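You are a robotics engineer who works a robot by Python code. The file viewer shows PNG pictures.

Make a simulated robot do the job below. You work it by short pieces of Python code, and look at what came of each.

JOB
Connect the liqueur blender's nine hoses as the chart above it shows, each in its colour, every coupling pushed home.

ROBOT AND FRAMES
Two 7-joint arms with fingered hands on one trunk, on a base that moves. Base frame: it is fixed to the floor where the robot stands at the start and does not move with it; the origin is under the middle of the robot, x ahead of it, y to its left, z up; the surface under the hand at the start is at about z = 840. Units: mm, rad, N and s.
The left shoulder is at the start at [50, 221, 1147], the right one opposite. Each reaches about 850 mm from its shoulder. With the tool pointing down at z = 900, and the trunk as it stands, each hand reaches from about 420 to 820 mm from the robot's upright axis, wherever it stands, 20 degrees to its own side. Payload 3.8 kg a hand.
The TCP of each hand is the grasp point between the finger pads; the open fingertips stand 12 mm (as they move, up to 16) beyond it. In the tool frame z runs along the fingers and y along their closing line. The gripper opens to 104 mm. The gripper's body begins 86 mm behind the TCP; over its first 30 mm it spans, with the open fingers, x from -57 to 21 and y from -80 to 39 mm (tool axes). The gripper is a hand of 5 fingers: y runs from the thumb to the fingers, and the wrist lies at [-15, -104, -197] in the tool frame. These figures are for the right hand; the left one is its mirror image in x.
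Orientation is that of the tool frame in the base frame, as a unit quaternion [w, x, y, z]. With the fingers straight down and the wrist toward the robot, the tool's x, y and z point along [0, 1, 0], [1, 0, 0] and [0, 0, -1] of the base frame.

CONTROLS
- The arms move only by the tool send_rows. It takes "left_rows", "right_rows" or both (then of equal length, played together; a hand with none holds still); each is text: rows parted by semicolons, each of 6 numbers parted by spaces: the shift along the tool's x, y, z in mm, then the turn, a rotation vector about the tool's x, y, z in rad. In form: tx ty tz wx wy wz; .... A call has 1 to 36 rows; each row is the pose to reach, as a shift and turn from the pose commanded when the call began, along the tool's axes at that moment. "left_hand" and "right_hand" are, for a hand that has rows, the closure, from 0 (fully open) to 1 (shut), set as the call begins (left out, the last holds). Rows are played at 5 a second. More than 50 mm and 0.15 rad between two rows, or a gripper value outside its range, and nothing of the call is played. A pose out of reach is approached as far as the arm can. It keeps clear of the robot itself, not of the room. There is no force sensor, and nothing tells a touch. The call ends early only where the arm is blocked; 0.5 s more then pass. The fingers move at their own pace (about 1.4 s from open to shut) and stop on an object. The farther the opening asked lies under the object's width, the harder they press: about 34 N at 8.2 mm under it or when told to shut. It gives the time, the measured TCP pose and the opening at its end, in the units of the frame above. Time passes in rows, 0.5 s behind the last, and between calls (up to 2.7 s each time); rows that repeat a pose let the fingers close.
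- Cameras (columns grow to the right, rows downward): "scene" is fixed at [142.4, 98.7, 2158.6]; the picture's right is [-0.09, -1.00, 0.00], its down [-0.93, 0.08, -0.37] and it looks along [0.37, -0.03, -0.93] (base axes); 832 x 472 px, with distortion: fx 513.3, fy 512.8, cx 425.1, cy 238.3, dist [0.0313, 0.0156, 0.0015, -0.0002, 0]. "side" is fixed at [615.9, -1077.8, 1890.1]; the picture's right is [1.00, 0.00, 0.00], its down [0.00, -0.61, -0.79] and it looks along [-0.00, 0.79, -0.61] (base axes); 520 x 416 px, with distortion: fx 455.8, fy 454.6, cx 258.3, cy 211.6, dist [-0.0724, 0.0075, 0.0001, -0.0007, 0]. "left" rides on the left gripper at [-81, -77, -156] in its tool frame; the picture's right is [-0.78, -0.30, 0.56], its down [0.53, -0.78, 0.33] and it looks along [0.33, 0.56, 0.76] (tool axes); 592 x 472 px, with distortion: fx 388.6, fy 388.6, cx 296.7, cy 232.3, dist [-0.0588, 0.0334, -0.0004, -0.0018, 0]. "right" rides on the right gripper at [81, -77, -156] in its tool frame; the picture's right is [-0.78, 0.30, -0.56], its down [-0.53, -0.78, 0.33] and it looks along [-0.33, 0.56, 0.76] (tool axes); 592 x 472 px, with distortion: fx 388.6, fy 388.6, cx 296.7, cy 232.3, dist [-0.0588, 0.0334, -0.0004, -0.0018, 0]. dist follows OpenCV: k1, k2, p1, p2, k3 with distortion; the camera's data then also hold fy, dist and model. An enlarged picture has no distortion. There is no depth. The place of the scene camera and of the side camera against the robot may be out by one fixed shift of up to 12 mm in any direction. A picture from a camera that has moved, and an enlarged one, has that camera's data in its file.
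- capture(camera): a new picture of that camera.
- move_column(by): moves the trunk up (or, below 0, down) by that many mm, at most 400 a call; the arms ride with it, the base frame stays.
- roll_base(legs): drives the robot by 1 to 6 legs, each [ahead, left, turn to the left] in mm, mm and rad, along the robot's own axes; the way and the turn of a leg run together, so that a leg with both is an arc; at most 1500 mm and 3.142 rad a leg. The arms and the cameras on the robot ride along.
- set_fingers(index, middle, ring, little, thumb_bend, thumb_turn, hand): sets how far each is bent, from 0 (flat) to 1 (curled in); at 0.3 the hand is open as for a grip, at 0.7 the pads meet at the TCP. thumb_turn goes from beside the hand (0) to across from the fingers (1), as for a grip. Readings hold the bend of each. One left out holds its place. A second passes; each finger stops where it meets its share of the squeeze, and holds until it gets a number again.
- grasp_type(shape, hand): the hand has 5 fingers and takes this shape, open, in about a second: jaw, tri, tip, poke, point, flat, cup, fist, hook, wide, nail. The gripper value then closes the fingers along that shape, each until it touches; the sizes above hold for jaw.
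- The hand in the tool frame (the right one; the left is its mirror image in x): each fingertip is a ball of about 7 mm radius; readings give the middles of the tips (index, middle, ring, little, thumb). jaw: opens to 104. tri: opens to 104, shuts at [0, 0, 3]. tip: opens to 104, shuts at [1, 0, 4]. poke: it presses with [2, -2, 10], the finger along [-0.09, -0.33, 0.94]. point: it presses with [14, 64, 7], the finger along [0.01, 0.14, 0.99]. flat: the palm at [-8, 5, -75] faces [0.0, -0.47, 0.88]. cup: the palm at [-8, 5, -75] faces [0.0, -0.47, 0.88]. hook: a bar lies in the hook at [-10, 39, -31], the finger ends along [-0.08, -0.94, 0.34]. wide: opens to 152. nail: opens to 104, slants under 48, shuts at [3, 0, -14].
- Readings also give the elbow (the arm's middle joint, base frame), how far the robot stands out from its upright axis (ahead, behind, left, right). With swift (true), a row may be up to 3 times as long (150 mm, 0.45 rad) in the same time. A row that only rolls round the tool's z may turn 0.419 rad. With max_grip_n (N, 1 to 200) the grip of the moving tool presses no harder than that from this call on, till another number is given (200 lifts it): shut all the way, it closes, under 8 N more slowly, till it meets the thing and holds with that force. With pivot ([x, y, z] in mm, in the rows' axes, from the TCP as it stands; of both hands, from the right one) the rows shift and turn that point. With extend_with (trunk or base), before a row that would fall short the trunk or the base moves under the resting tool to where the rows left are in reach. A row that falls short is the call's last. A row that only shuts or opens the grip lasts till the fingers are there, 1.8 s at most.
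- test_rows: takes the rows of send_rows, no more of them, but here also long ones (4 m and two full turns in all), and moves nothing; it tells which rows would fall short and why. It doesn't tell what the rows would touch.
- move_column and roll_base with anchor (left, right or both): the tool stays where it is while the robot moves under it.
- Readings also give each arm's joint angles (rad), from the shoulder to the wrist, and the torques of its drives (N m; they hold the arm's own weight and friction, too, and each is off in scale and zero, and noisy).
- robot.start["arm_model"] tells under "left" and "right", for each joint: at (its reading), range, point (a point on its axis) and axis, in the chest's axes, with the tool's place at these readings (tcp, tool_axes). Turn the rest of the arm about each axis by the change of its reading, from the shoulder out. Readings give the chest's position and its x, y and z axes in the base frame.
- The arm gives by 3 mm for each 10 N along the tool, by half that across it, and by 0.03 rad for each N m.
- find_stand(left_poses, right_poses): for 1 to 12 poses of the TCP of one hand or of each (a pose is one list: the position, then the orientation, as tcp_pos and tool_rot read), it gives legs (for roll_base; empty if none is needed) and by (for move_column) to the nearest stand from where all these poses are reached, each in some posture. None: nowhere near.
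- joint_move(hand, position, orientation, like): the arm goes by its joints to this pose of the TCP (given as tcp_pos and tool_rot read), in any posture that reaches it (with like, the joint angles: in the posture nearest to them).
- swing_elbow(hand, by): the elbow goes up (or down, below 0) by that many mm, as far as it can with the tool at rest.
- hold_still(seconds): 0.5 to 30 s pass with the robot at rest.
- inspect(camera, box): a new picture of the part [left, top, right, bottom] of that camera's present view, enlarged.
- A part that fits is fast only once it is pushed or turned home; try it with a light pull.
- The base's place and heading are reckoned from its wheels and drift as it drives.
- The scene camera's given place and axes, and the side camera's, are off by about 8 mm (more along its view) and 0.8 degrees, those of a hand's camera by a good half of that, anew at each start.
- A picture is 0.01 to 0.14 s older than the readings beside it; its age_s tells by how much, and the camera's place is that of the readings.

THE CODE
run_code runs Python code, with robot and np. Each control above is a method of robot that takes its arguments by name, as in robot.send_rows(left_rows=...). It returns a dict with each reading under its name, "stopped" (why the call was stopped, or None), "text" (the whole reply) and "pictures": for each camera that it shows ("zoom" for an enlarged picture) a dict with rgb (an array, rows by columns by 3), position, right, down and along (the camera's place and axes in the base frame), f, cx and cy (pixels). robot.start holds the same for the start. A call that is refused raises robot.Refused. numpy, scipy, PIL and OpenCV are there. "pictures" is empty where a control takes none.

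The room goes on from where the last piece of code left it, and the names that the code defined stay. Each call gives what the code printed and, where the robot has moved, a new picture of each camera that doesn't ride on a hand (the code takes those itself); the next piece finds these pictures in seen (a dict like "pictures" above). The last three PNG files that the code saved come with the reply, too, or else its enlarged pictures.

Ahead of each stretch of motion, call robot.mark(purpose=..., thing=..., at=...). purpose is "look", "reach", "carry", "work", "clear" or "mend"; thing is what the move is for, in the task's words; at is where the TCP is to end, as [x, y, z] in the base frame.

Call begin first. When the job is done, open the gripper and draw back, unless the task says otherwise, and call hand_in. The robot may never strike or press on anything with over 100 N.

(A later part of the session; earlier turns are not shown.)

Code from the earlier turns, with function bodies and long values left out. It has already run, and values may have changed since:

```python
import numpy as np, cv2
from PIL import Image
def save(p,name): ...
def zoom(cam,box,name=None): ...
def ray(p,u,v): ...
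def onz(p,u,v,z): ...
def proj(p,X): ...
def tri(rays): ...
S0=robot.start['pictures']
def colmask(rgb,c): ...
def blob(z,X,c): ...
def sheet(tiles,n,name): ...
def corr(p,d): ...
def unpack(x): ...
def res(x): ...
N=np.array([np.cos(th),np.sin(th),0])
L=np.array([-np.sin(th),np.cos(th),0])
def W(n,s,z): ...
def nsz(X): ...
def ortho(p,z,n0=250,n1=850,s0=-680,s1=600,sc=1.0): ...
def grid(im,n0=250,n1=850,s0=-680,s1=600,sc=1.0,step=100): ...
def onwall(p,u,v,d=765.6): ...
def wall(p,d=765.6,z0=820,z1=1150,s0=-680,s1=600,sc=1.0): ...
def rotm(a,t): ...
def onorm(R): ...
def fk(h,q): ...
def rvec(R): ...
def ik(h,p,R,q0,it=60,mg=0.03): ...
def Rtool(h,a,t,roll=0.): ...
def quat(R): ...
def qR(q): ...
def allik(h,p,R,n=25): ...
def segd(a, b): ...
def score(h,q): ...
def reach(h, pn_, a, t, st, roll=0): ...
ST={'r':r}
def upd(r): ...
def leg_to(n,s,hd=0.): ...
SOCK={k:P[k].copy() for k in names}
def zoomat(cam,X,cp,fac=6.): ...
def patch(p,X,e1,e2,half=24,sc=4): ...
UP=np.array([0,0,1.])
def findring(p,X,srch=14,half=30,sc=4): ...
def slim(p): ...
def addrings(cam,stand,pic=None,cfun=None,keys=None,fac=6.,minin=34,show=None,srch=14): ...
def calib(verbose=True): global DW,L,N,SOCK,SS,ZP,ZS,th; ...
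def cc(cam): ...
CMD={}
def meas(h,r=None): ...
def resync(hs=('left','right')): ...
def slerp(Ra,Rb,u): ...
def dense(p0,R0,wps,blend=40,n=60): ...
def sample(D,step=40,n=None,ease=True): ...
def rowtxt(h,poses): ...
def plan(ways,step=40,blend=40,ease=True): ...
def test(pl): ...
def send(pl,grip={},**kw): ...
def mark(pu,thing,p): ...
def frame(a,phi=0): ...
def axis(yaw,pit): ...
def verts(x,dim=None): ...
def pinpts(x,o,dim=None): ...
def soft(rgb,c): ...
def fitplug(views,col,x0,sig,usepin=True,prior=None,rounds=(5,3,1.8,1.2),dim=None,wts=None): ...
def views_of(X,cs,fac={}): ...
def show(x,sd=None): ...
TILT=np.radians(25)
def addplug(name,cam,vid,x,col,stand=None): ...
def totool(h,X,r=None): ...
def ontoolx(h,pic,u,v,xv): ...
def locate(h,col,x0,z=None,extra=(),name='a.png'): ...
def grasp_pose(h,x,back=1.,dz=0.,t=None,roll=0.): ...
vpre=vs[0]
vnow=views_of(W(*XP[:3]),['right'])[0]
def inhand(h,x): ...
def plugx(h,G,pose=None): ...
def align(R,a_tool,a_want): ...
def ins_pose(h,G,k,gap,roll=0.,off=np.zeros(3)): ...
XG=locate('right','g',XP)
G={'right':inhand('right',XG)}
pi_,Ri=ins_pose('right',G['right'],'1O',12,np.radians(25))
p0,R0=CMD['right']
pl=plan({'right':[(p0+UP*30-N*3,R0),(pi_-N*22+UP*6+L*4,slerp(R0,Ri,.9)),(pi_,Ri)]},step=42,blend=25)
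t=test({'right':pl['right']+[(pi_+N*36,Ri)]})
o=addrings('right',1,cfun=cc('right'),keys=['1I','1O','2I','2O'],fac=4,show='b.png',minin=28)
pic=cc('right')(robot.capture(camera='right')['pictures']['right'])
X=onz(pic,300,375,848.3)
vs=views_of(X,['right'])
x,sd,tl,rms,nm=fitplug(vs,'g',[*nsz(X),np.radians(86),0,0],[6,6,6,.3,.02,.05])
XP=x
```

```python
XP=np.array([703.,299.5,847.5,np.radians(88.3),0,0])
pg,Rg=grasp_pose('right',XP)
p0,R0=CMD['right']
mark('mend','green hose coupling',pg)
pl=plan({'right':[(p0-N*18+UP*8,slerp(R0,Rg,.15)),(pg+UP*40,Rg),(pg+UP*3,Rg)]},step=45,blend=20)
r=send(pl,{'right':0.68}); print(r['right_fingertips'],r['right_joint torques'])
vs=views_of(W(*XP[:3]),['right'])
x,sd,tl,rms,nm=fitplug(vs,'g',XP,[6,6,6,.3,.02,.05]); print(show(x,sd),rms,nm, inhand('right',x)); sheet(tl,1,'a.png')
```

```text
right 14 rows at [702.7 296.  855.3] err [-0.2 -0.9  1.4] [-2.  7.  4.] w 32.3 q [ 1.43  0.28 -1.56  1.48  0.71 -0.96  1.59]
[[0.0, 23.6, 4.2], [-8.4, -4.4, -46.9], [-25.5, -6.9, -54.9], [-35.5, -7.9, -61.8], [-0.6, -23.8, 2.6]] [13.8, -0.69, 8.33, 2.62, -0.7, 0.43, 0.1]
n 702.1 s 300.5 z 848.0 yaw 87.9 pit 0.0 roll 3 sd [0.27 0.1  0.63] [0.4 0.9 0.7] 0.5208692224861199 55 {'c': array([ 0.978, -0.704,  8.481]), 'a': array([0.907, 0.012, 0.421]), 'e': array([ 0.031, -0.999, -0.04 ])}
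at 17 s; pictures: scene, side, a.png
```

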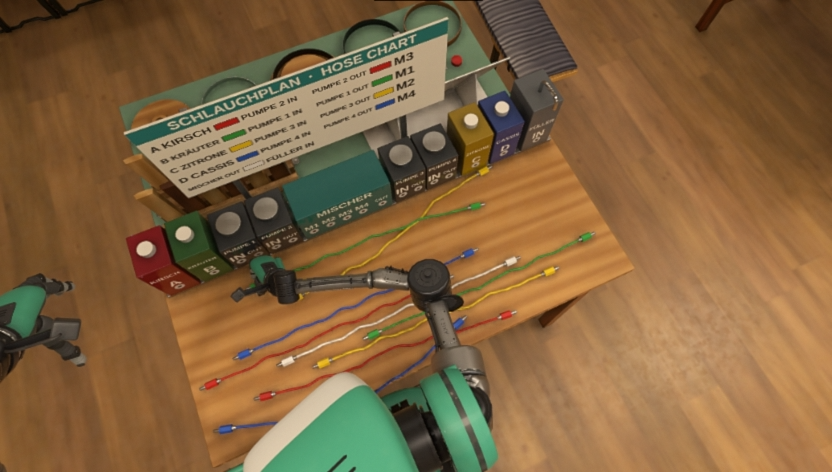

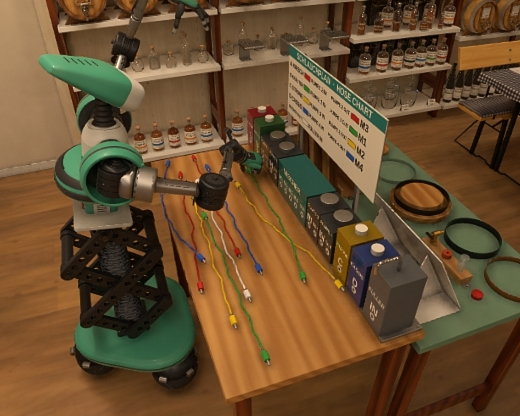

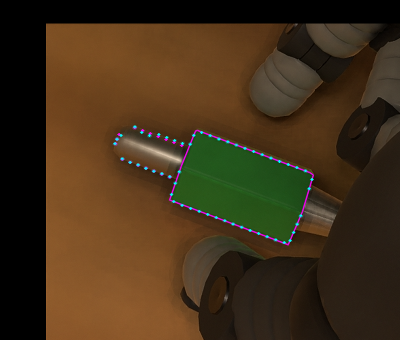

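```python
pg2=CMD['right'][0]-UP*7+L*.8-N*.5
r=send({'right':[(pg2+UP*3,Rg),(pg2,Rg)]}); print(r['right_fingertips'],r['right_bend'],r['right_joint torques'],r['chest position'])
vs=views_of(W(*XP[:3]),['right'])
x,sd,tl,rms,nm=fitplug(vs,'g',XP,[6,6,6,.3,.02,.05]); print(show(x,sd),rms,nm, inhand('right',x)); save(zoom('right',[200,220,400,380]),'b.png')
```

```text
right 2 rows at [702.8 296.9 853.4] err [ 0.4 -0.8  6.5] [ 1. -3.  1.] w 33.3 q [ 1.43  0.28 -1.57  1.48  0.7  -0.94  1.61]
[[0.0, 23.7, 4.5], [-8.4, -4.4, -46.9], [-25.5, -6.9, -54.9], [-35.5, -7.9, -61.8], [-0.6, -23.8, 2.6]] [0.57, 0.93, 0.95, 0.96, 0.56, 1.0] [11.21, -0.95, 5.4, 2.01, -0.04, 0.0, -0.07] [65.4, 220.2, 1151.5]
n 703.0 s 300.4 z 849.0 yaw 88.0 pit 0.1 roll 2 sd [0.27 0.1  0.63] [0.4 0.8 0.7] 0.4525552044733165 55 {'c': array([1.343, 0.036, 5.527]), 'a': array([0.907, 0.006, 0.422]), 'e': array([ 0.024, -0.999, -0.038])}
at 17 s; pictures: scene, side, b.png
```

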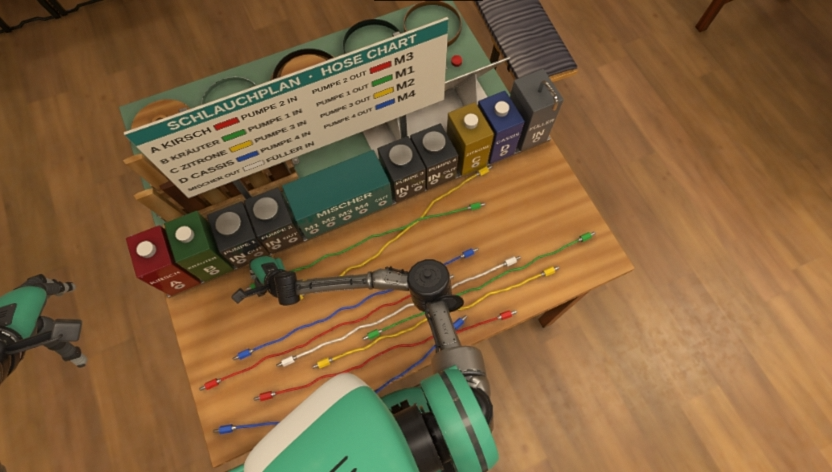

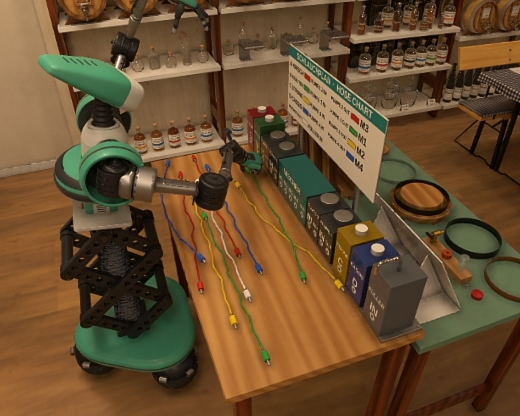

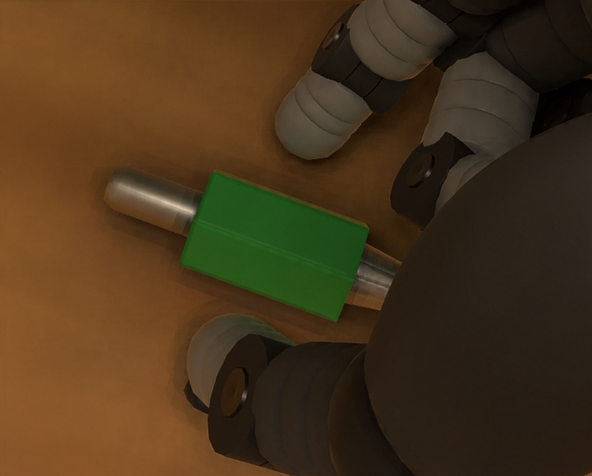

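```python
p,R=meas('left')
z1=zoomat('side',p,cc('side')(S0['side'])); 
z2=zoomat('scene',p,cc('scene')(S0['scene']))
lp=cc('left')(robot.capture(camera='left')['pictures']['left'])
z3=zoomat('left',W(*XP[:3]),lp)
z4=zoom('left',[280,372,380,472]); z5=zoom('left',[210,170,310,250])
f=lambda z,s=(600,476): cv2.resize(z['rgb'],(int(z['rgb'].shape[1]*476/z['rgb'].shape[0]),476),interpolation=cv2.INTER_CUBIC)
gam=lambda im:(255*(im/255.)**.6).astype(np.uint8)
Image.fromarray(gam(np.hstack([f(z1),f(z2)]))).save('a.png'); Image.fromarray(gam(np.hstack([f(z3),f(z4),f(z5)]))).save('b.png')
Image.fromarray(gam(f(zoom('right',[240,240,360,370])))).save('c.png')
```

```text
at 17 s; pictures: a.png, b.png, c.png
```

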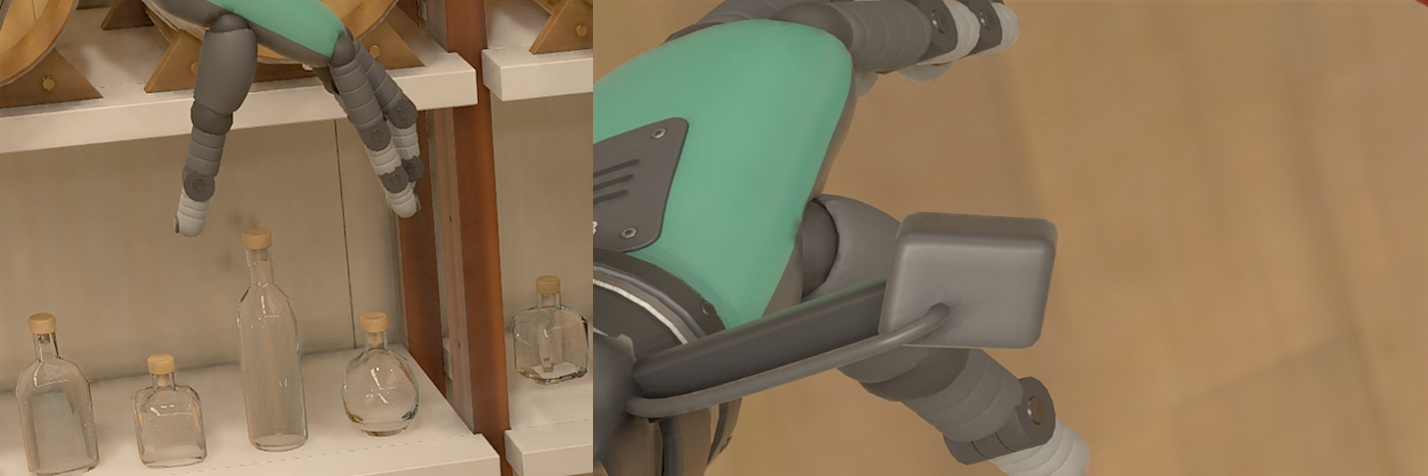

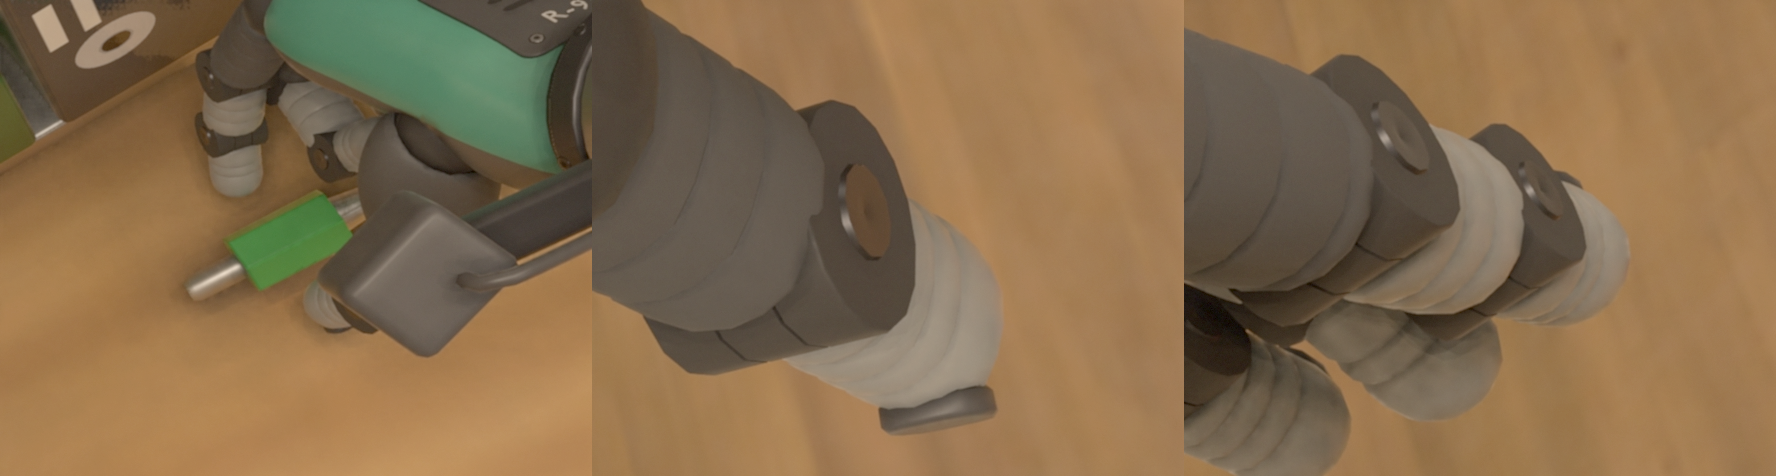

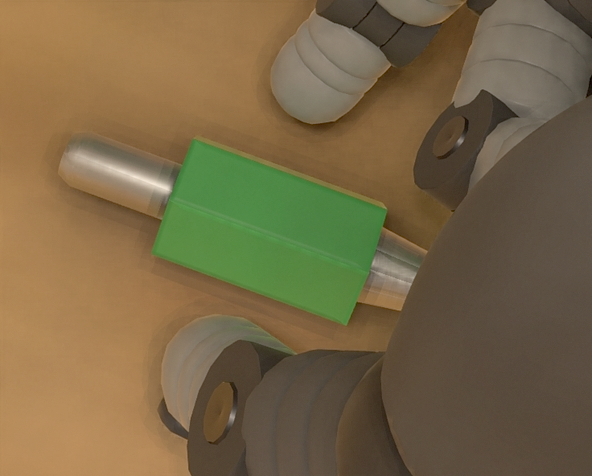

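```python
a=axis(XP[3],0); Rg2=rotm(a,np.radians(-3))@Rg; pg3=CMD['right'][0]+UP*2.5
mark('reach','green hose coupling',pg3)
r=send({'right':[(pg3,Rg2)]})
r=send({'right':[(pg3,Rg2)]},{'right':1.0},max_grip_n=7); print(r['right_fingertips'],r['right_bend'],r['clock'])
za=zoom('right',[230,235,370,365])
def look_in_hand(h,col,x0,extra=(),name=None,sig=(6,6,6,.3,.3,.6)):
    vs=views_of(W(*x0[:3]),[h,*extra]); x,sd,tl,rms,nm=fitplug(vs,col,x0,sig); g=inhand(h,x)
    print(show(x,sd),round(rms,2),nm,g['c'].round(1),g['a'].round(3))
    if name: sheet(tl,len(tl),name)
    return x,g,tl
x,g,tl=look_in_hand('right','g',XP)
save(za,'a.png')
```

```text
right 1 rows at [704.8 297.4 854.2] err [ 2.4 -0.3  4.8] [-2.  2.  2.] w 31.1 q [ 1.42  0.29 -1.58  1.51  0.63 -0.95  1.65]
right 1 rows at [702.3 298.6 853.1] err [-0.1  1.   3.7] [-3. -1.  1.] w 11.9 q [ 1.42  0.29 -1.58  1.51  0.62 -0.95  1.66]
[[1.6, 11.6, 4.5], [-9.1, -2.9, -51.5], [-24.7, -6.6, -60.6], [-35.7, -7.8, -65.2], [2.2, -17.9, 3.6]] [0.66, 0.96, 0.98, 0.99, 0.64, 1.0] 19.7
n 701.6 s 301.2 z 848.9 yaw 88.9 pit 0.0 roll 2 sd [0.41 0.14 0.74] [0.7 1.2 2. ] 0.57 38 [ 0.5 -1.   4.9] [ 0.908 -0.009  0.419]
at 20 s; pictures: scene, side, a.png
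```

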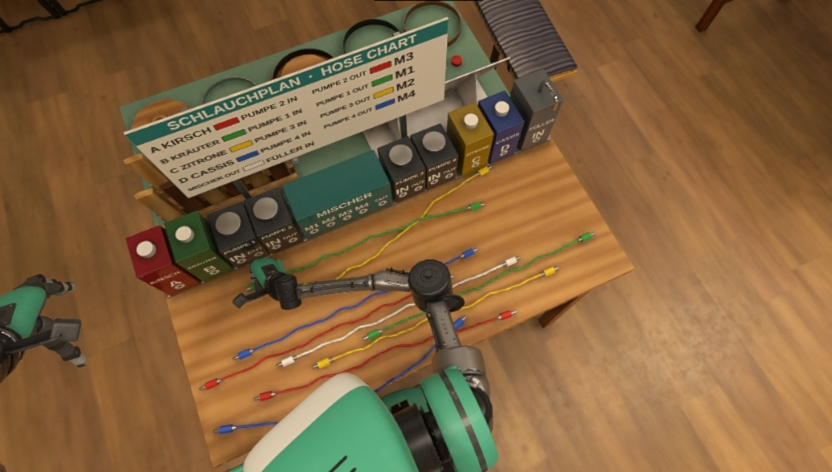

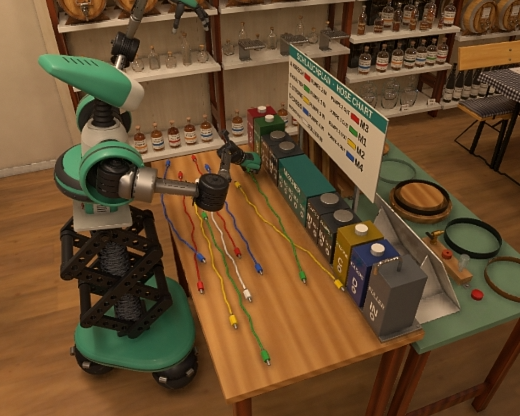

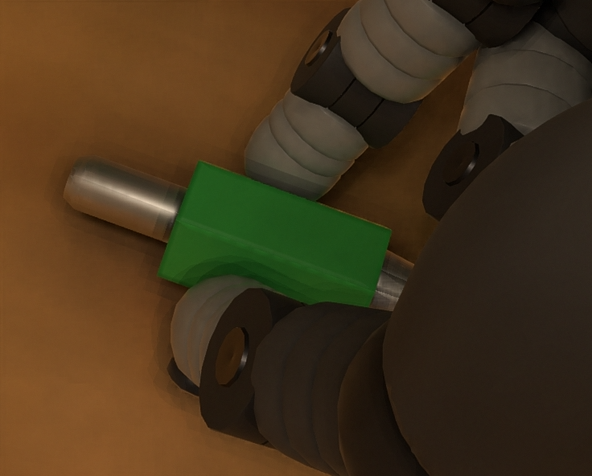

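```python
p0,R0=CMD['right']
mark('carry','green hose to PUMPE 1 OUT',p0+UP*24)
r=send({'right':[(p0+UP*d,R0) for d in(4,10,17,24)]}); print(r['right_fingertips'],r['right_bend'],r['clock'])
za=zoom('right',[230,235,370,365]); save(za,'a.png')
x,g,tl=look_in_hand('right','g',plugx('right',g),name='b.png')
```

```text
right 4 rows at [702.1 297.3 874.1] err [-0.3 -0.4  0.7] [-5.  2.  2.] w 0.1 q [ 1.45  0.3  -1.55  1.54  0.66 -0.98  1.63]
[[1.3, 4.5, 3.6], [-8.2, -3.2, -49.9], [-25.0, -7.5, -57.6], [-35.7, -7.8, -65.2], [-1.4, -6.4, 3.4]] [0.69, 0.95, 0.97, 0.98, 0.7, 1.0] 21.7
n 700.9 s 301.1 z 869.6 yaw 90.7 pit 2.1 roll 2 sd [2.64 1.47 5.43] [ 4.7  8.9 34.3] 0.36 5 [ 1.5 -1.6  5.5] [ 0.923 -0.039  0.382]
at 24 s; pictures: scene, side, a.png, b.png
```

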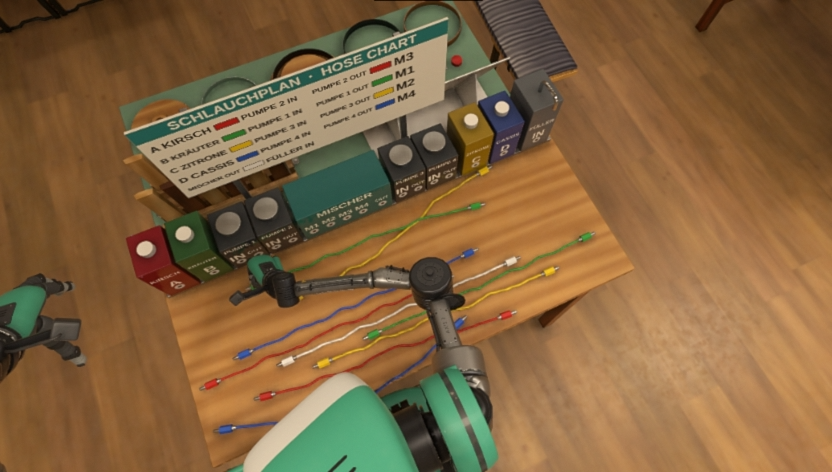

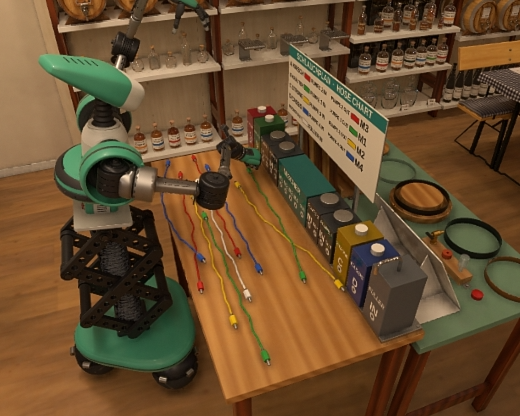

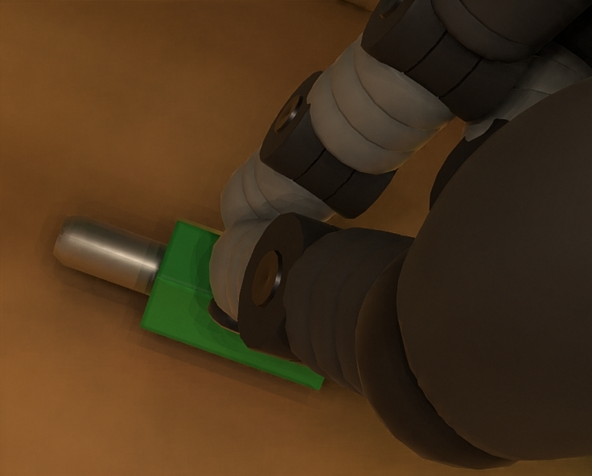

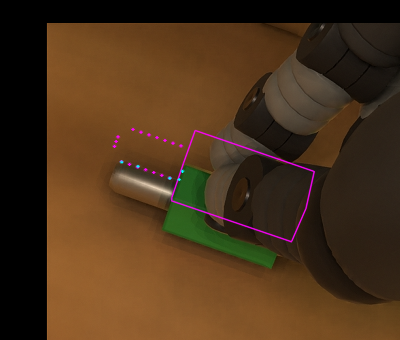

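```python
p0,R0=CMD['right']
x=locate('right','g',XP,z=849.3); XP=x
Rn=Rtool('right',axis(XP[3],0),np.radians(18))
pn_=W(680,XP[1]-3,890)
mark('mend','green hose coupling',pn_)
r=send(plan({'right':[(pn_,Rn)]},step=25),{'right':0.5},max_grip_n=200)
r=upd(robot.grasp_type(shape='nail',hand='right')); print(r['right_fingertips'],r['right_bend'],r['right_width'])
pn2=W(XP[0],XP[1]-3,878)
r=send(plan({'right':[(pn_+N*2,Rn),(pn2,Rn)]},step=7),{'right':0.69}); print(r['right_fingertips'],r['right_bend'],r['right_width'])
zf=cc('right')(zoom('right',[230,180,430,380])); p,R=meas('right'); im=gam(zf['rgb'])
for t in ST['r']['right_fingertips']:
    X=p+R@np.array(t); u,v=proj(zf,X)[0]; cv2.circle(im,(int(u),int(v)),int(7*zf['f']/((X-zf['position'])@zf['along'])),(0,255,255),1)
Image.fromarray(im).save('a.png')
lp=cc('left')(robot.capture(camera='left')['pictures']['left'])
Image.fromarray(gam(np.hstack([f(zoomat('left',p,lp)),f(zoomat('side',p+UP*20,cc('side')(S0['side'])))]))).save('b.png')
```

```text
plug n 701.7 s 301.2 z 849.3 yaw 88.9 pit -0.1 roll 2 sd [0.1  0.1  0.15] [0.4 0.9 1. ] 0.53 43
right 2 rows at [679.8 300.2 890.8] err [-0.2  2.   0.8] [-0. -1.  1.] w 47.8 q [ 1.52  0.25 -1.56  1.56  0.77 -1.14  1.58]
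[[-0.4, 58.4, 2.3], [-9.3, -4.5, -47.0], [-25.5, -6.6, -55.0], [-36.1, -8.8, -62.0], [0.3, -59.4, 1.5]] [0.31, 0.93, 0.95, 0.96, 0.3, 0.97] 98.3
right 5 rows at [701.9 299.2 878.3] err [0.1 1.  0.3] [1. 1. 1.] w 32.5 q [ 1.5   0.22 -1.56  1.46  0.78 -1.08  1.53]
[[2.0, 20.6, -14.0], [-9.3, -4.5, -47.0], [-24.8, -7.3, -54.9], [-36.4, -8.2, -61.7], [1.0, -24.4, -15.3]] [0.71, 0.93, 0.95, 0.96, 0.47, 1.0] 32.5
at 29 s; pictures: scene, side, a.png, b.png
```

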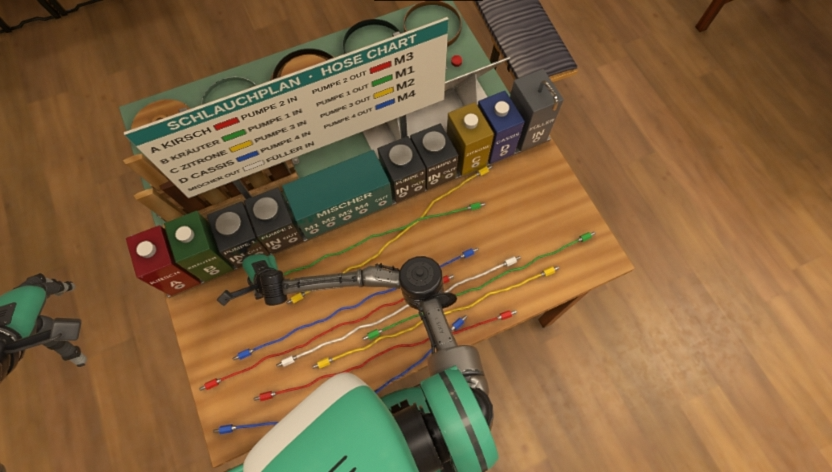

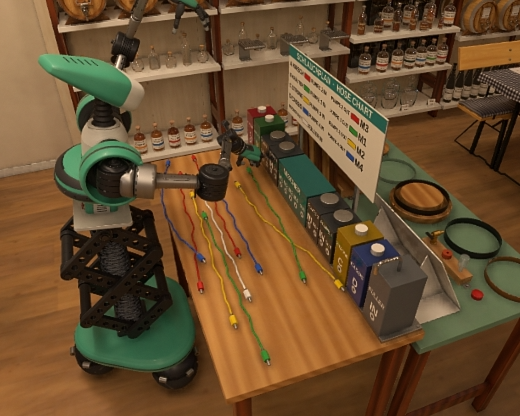

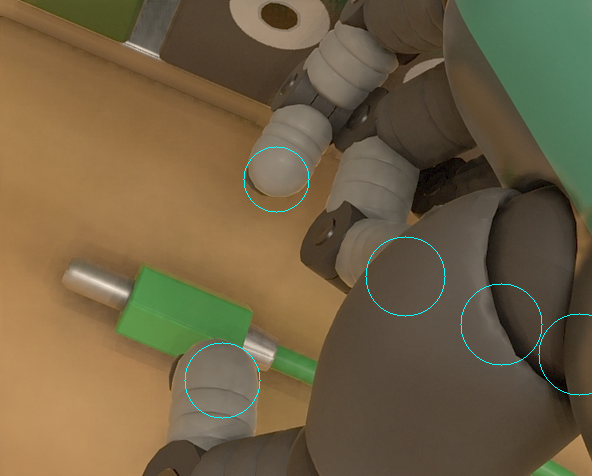

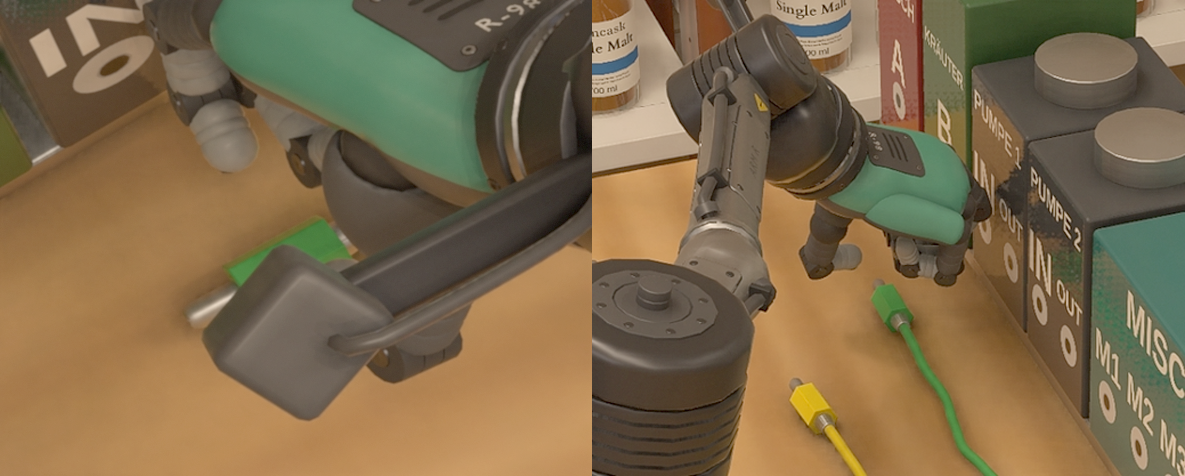

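```python
zf=cc('right')(zoom('right',[230,160,460,420])); p,R=meas('right'); im=cv2.resize(gam(zf['rgb']),None,fx=2,fy=2,interpolation=cv2.INTER_CUBIC)
def drawgrid(im,pic,xv,col,k=2,ys=range(-60,70,10),zs=range(-60,11,10)):
    for y in ys:
        for z in zs:
            u,v=proj(pic,p+R@np.array([xv,y,z]))[0]*k; cv2.circle(im,(int(u),int(v)),2,col,-1)
            if y%20==0 and z%20==0: cv2.putText(im,f'{y},{z}',(int(u)+3,int(v)-3),0,.4,col,1)
im1=im.copy(); drawgrid(im1,zf,-2,(255,255,0),ys=range(-10,50,10)); Image.fromarray(im1[:700,400:1000]).save('a.png')
im2=im.copy(); drawgrid(im2,zf,11,(0,255,255)); Image.fromarray(im2).save('b.png')
zs=cc('side')(zoomat('side',p+UP*20,cc('side')(S0['side']))); im=cv2.resize(gam(zs['rgb']),None,fx=3,fy=3,interpolation=cv2.INTER_CUBIC)
drawgrid(im,zs,0,(255,255,0),3); Image.fromarray(im[300:1000,400:1300]).save('c.png')
```

```text
at 29 s; pictures: a.png, b.png, c.png
```

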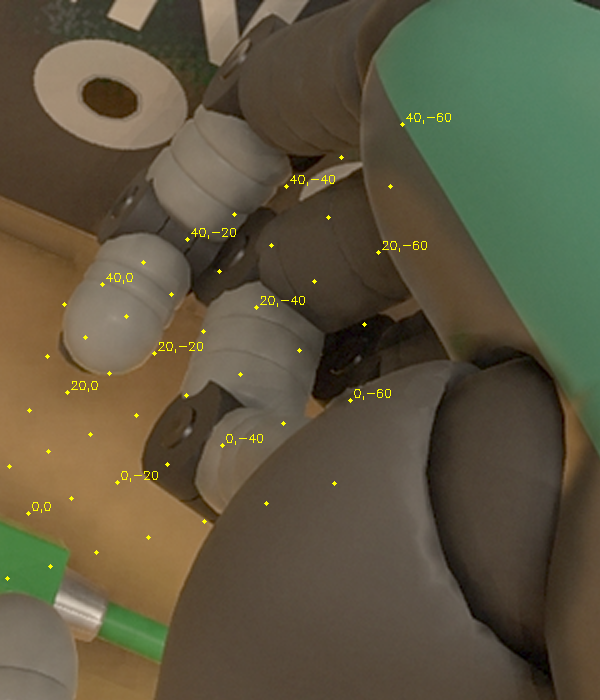

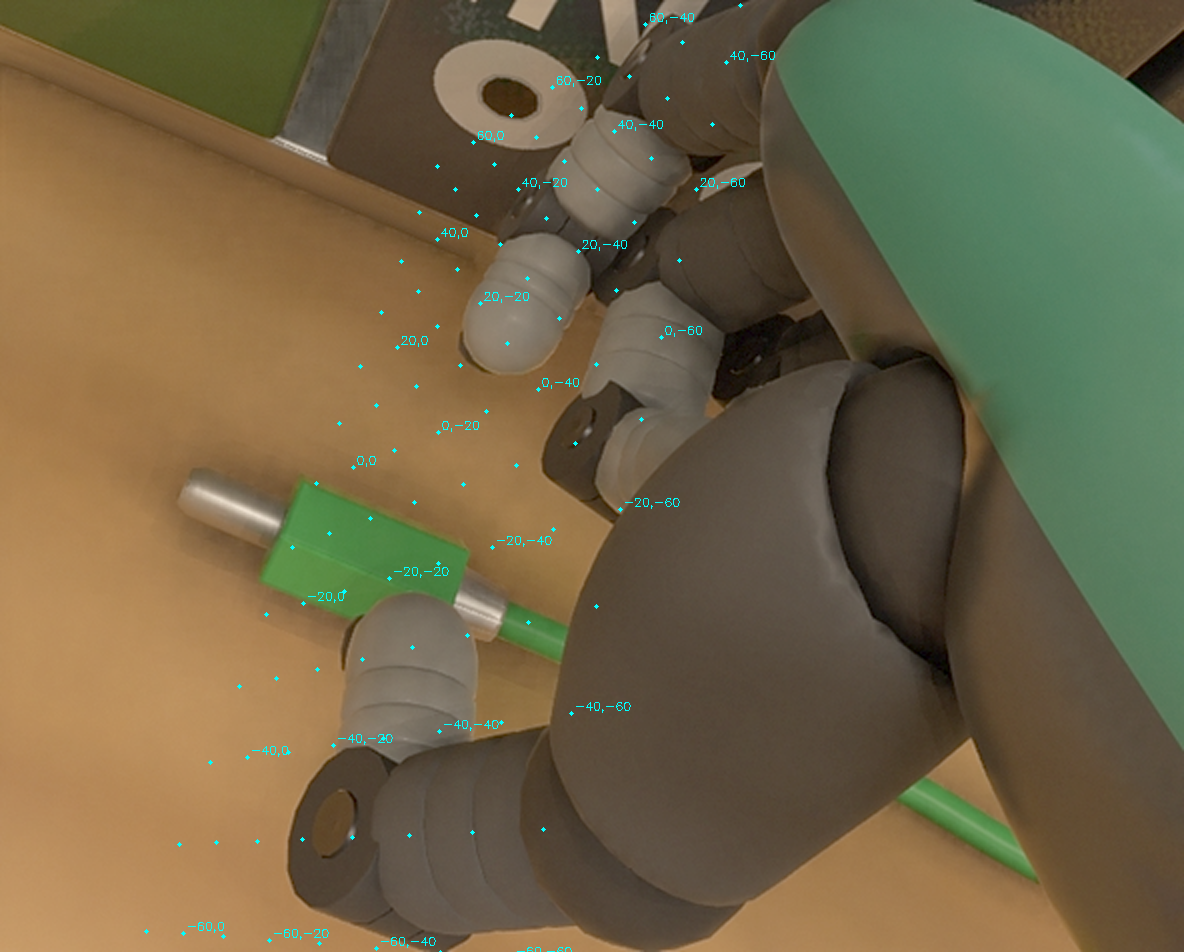

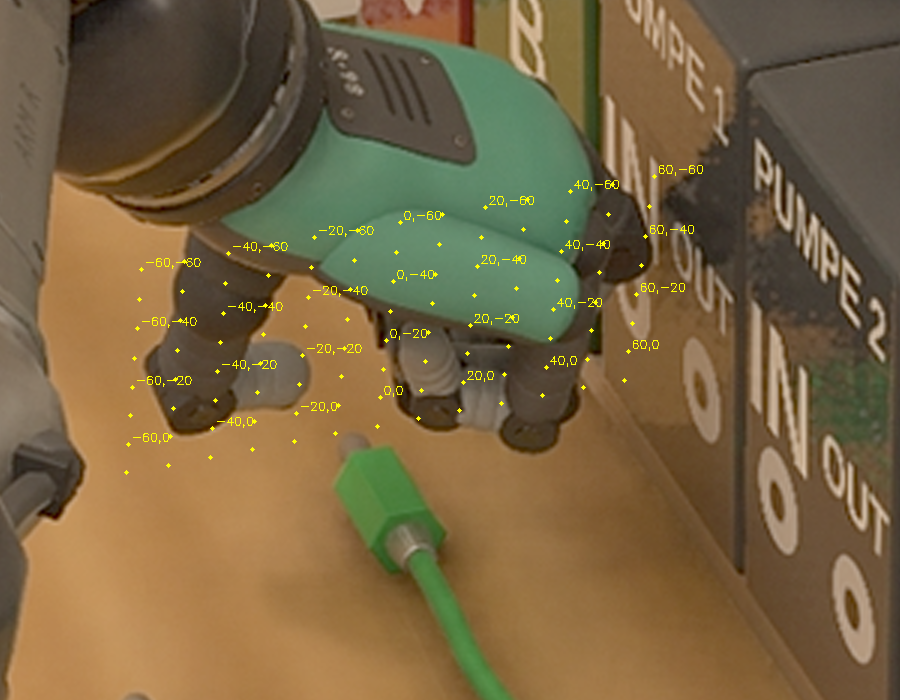

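```python
a=axis(XP[3],0); Rn=Rtool('right',a,np.radians(15)); BN=np.array([1.5,-2,-14.6])
pg=W(XP[0]-1.5,XP[1],849.3)-a*4.5-Rn@BN
print(nsz(pg))
mark('mend','green hose coupling',pg)
r=send({'right':[(pg+UP*d,Rn) for d in(28,14,5,0,-2)]},{'right':0.72}); print(r['right_fingertips'],r['right_bend'],r['right_joint torques'])
za=zoom('right',[240,235,410,385])
x,g,tl=look_in_hand('right','g',XP)
Image.fromarray(gam(np.hstack([f(za),f(zoomat('side',meas('right')[0]+UP*30,cc('side')(S0['side'])))]))).save('a.png')
```

```text
[702.202 298.98  834.809]
right 5 rows at [702.2 298.5 835.9] err [ 0.  -0.5  3.1] [-1.  1.  4.] w 29.8 q [ 1.46  0.17 -1.62  1.37  0.73 -1.05  1.53]
[[1.9, 21.7, -14.3], [-9.4, -4.2, -47.4], [-24.8, -7.3, -54.9], [-37.1, -8.3, -61.5], [2.1, -22.4, -14.7]] [0.7, 0.94, 0.95, 0.96, 0.5, 1.0] [12.51, -1.78, 6.17, 1.83, -0.12, 0.04, 0.01]
n 703.6 s 301.5 z 846.7 yaw 89.7 pit 1.1 roll -2 sd [0.45 0.25 0.92] [0.9 1.8 0.9] 0.67 49 [ 5.7  1.3 -9.6] [ 0.971 -0.009  0.238]
at 30 s; pictures: scene, side, a.png
```

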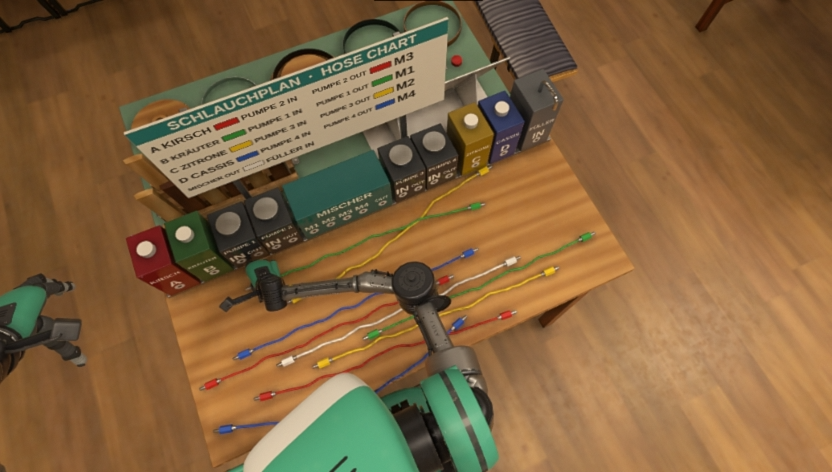

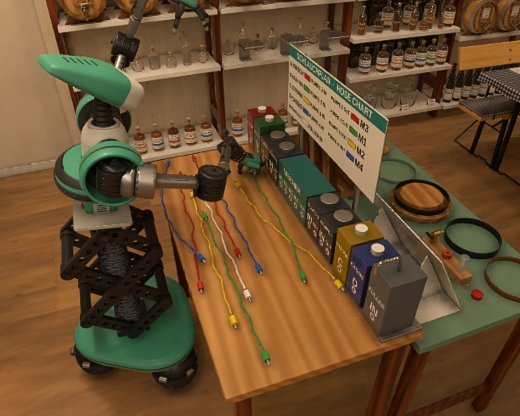

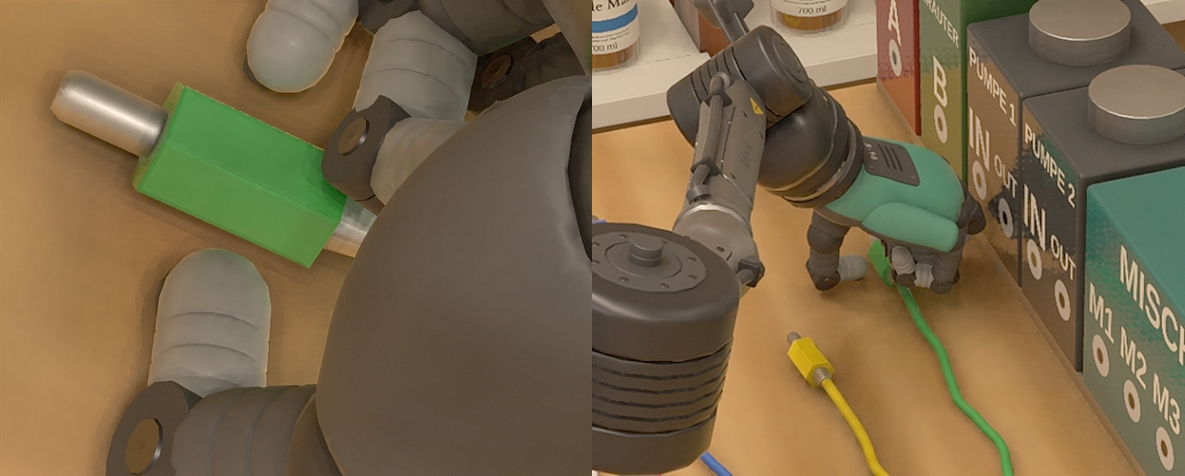

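```python
p0,R0=CMD['right']
r=send({'right':[(p0,R0)]},{'right':1.0},max_grip_n=5); print(r['right_fingertips'],r['right_bend'],r['clock'])
za=zoom('right',[240,235,410,385]); x,g,tl=look_in_hand('right','g',x)
mark('carry','green hose to PUMPE 1 OUT',p0+UP*28)
r=send({'right':[(p0+UP*d,R0) for d in(4,12,20,28)]}); print(r['right_fingertips'],r['right_bend'],r['clock'])
zb=zoom('right',[240,235,410,385]); x,g,tl=look_in_hand('right','g',plugx('right',g))
Image.fromarray(gam(np.hstack([f(za),f(zb),f(zoomat('side',meas('right')[0]+UP*30,cc('side')(S0['side'])))]))).save('a.png')
```

```text
right 1 rows at [701.6 300.1 834.3] err [-0.6  1.1  1.5] [-1.  1.  3.] w 14.6 q [ 1.46  0.17 -1.62  1.37  0.73 -1.05  1.53]
[[2.9, 12.9, -14.3], [-7.6, -3.6, -53.8], [-25.3, -6.9, -60.5], [-35.6, -8.3, -66.1], [2.5, -15.7, -15.9]] [0.74, 0.97, 0.98, 0.99, 0.5, 1.0] 31.6
n 703.1 s 299.3 z 847.5 yaw 91.0 pit 1.8 roll -2 sd [0.4  0.19 0.81] [0.8 1.6 1. ] 0.68 41 [  2.7   1.4 -13. ] [ 0.973 -0.034  0.227]
right 4 rows at [702.4 299.2 861. ] err [0.2 0.2 0.2] [ 0.  3. -1.] w 14.2 q [ 1.49  0.18 -1.59  1.41  0.77 -1.1   1.51]
[[4.5, 13.0, -13.8], [-8.6, -2.5, -54.7], [-25.5, -6.2, -60.3], [-36.5, -5.7, -66.5], [2.5, -15.7, -15.9]] [0.74, 0.97, 0.99, 1.0, 0.5, 1.0] 32.9
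n 700.9 s 301.0 z 872.7 yaw 94.2 pit 14.7 roll -3 sd [0.37 0.2  0.79] [0.9 1.6 1.3] 0.97 46 [  4.8  -1.5 -10.8] [ 0.996 -0.09   0.004]
at 33 s; pictures: scene, side, a.png
```

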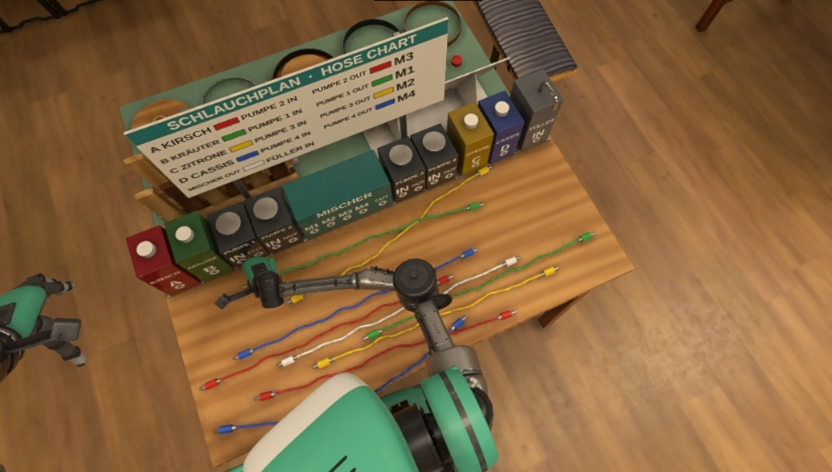

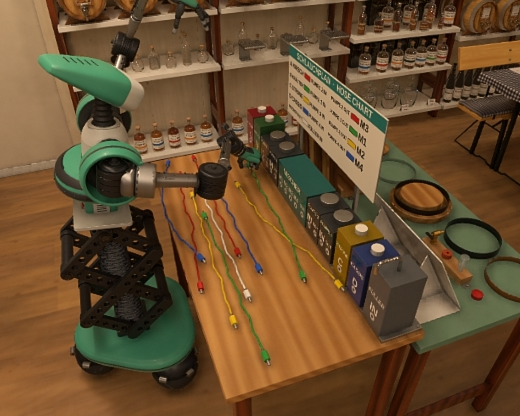

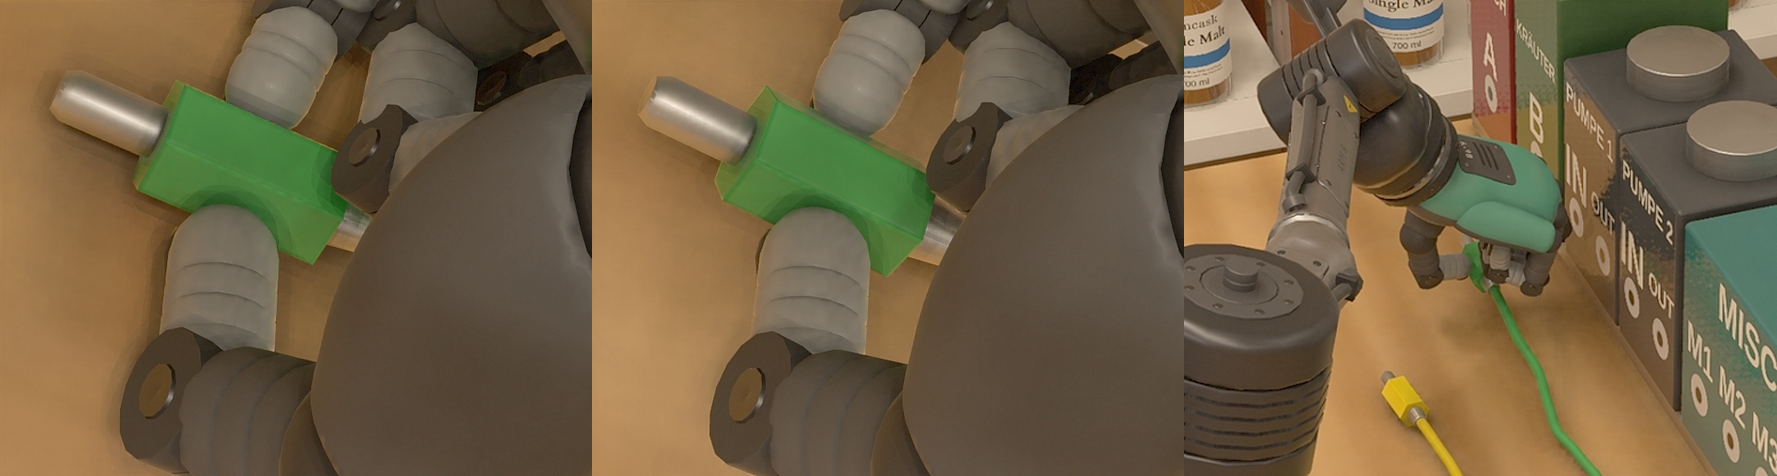

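```python
G={'right':g}
def tip_pose(h,G,k,gap,tilt,roll=0.,off=np.zeros(3)):
    """pin tip 'gap' before the socket, pin pitched up (hand leaning back) by tilt deg; roll>0: thumb side up"""
    sg=1 if h=='right' else -1
    R=align(Rtool(h,N,0.,sg*np.radians(roll)),G['a'],N)
    R=rotm(-L,np.radians(tilt))@R
    return SOCK[k]+off-N*gap-R@(G['c']+G['a']*30),R
p0,R0=CMD['right']
for roll in(20,28,35):
    pi_,Ri=tip_pose('right',g,'1O',24,20,roll)
    pl=plan({'right':[(pi_-N*12+UP*10+L*6,slerp(R0,Ri,.8)),(pi_,Ri)]},step=42,blend=25)
    print(roll,nsz(pi_).round(),test({'right':pl['right']+[tip_pose('right',g,'1O',0,12,roll),tip_pose('right',g,'1O',-22,9,roll)]})[:300])
```

```text
20 [712. 263. 868.] right hand would fall short: row 16 (row 16: joint 2 at its end (1 is at the shoulder); short by 10.0 mm and 0.017 rad; the last pose is in reach with the trunk moved by -50.0 mm; with extend_with the robot looks for a place from which the rows are in reach)
right fingertips at the last pose, as now
28 [712. 264. 869.] every row is in reach
right fingertips at the last pose, as now bent (base frame): [[627.0, 490.0, 882.0], [612.0, 481.0, 923.0], [595.0, 475.0, 928.0], [584.0, 469.0, 932.0], [618.0, 513.0, 897.0]]
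35 [712. 266. 869.] every row is in reach
right fingertips at the last pose, as now bent (base frame): [[627.0, 491.0, 880.0], [614.0, 476.0, 920.0], [597.0, 470.0, 926.0], [586.0, 463.0, 929.0], [618.0, 511.0, 898.0]]
at 33 s; pictures: scene, side
```

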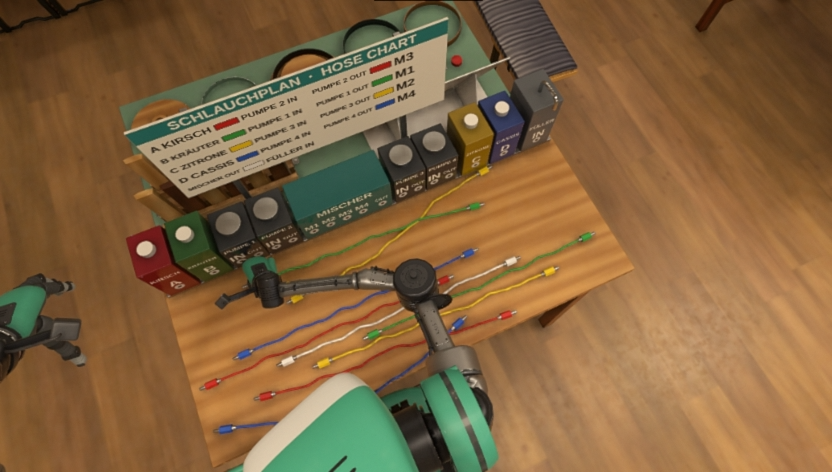

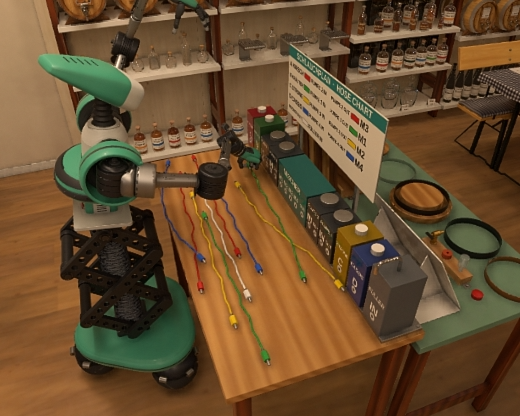

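```python
ROLL=30
pi_,Ri=tip_pose('right',g,'1O',24,20,ROLL)
pl=plan({'right':[(p0-N*14+UP*8-L*6,slerp(R0,Ri,.15)),(pi_-N*14+UP*6+L*6,slerp(R0,Ri,.8)),(pi_,Ri)]},step=44,blend=25)
mark('carry','green hose to PUMPE 1 OUT',pi_)
r=send(pl,{'right':1.0},max_grip_n=12); print(r['right_fingertips'])
H=robot.capture(camera='right')['pictures']['right']
x,g2,tl=look_in_hand('right','g',plugx('right',g))
Image.fromarray(gam(np.hstack([H['rgb'],f(zoom('right',[190,190,410,385]))[:472]]))).save('a.png')
Image.fromarray(np.hstack([gam(f(zoomat('side',SOCK['1O']-N*20,cc('side')(S0['side'])))),gam(f(zoomat('scene',SOCK['1O']-N*20,cc('scene')(S0['scene']))))])).save('b.png'); sheet(tl,1,'c.png')
```

```text
right 13 rows at [711.8 264.7 867.5] err [-0.2 -0.1 -1.3] [-1. -4. -5.] w 11.4 q [ 1.35  0.03 -1.28  1.2   0.81 -1.65  2.73]
[[3.3, 12.5, -13.0], [-8.7, -3.2, -57.2], [-25.7, -3.9, -63.5], [-37.0, -5.7, -69.2], [3.4, -14.7, -14.9]]
n 713.3 s 261.2 z 878.9 yaw 3.1 pit 8.5 roll 30 sd [0.14 0.06 0.66] [0.2 1.  0.8] 0.46 41 [  5.2  -2.5 -10.6] [ 0.977 -0.037  0.209]
at 41 s; pictures: scene, side, a.png, b.png, c.png
```

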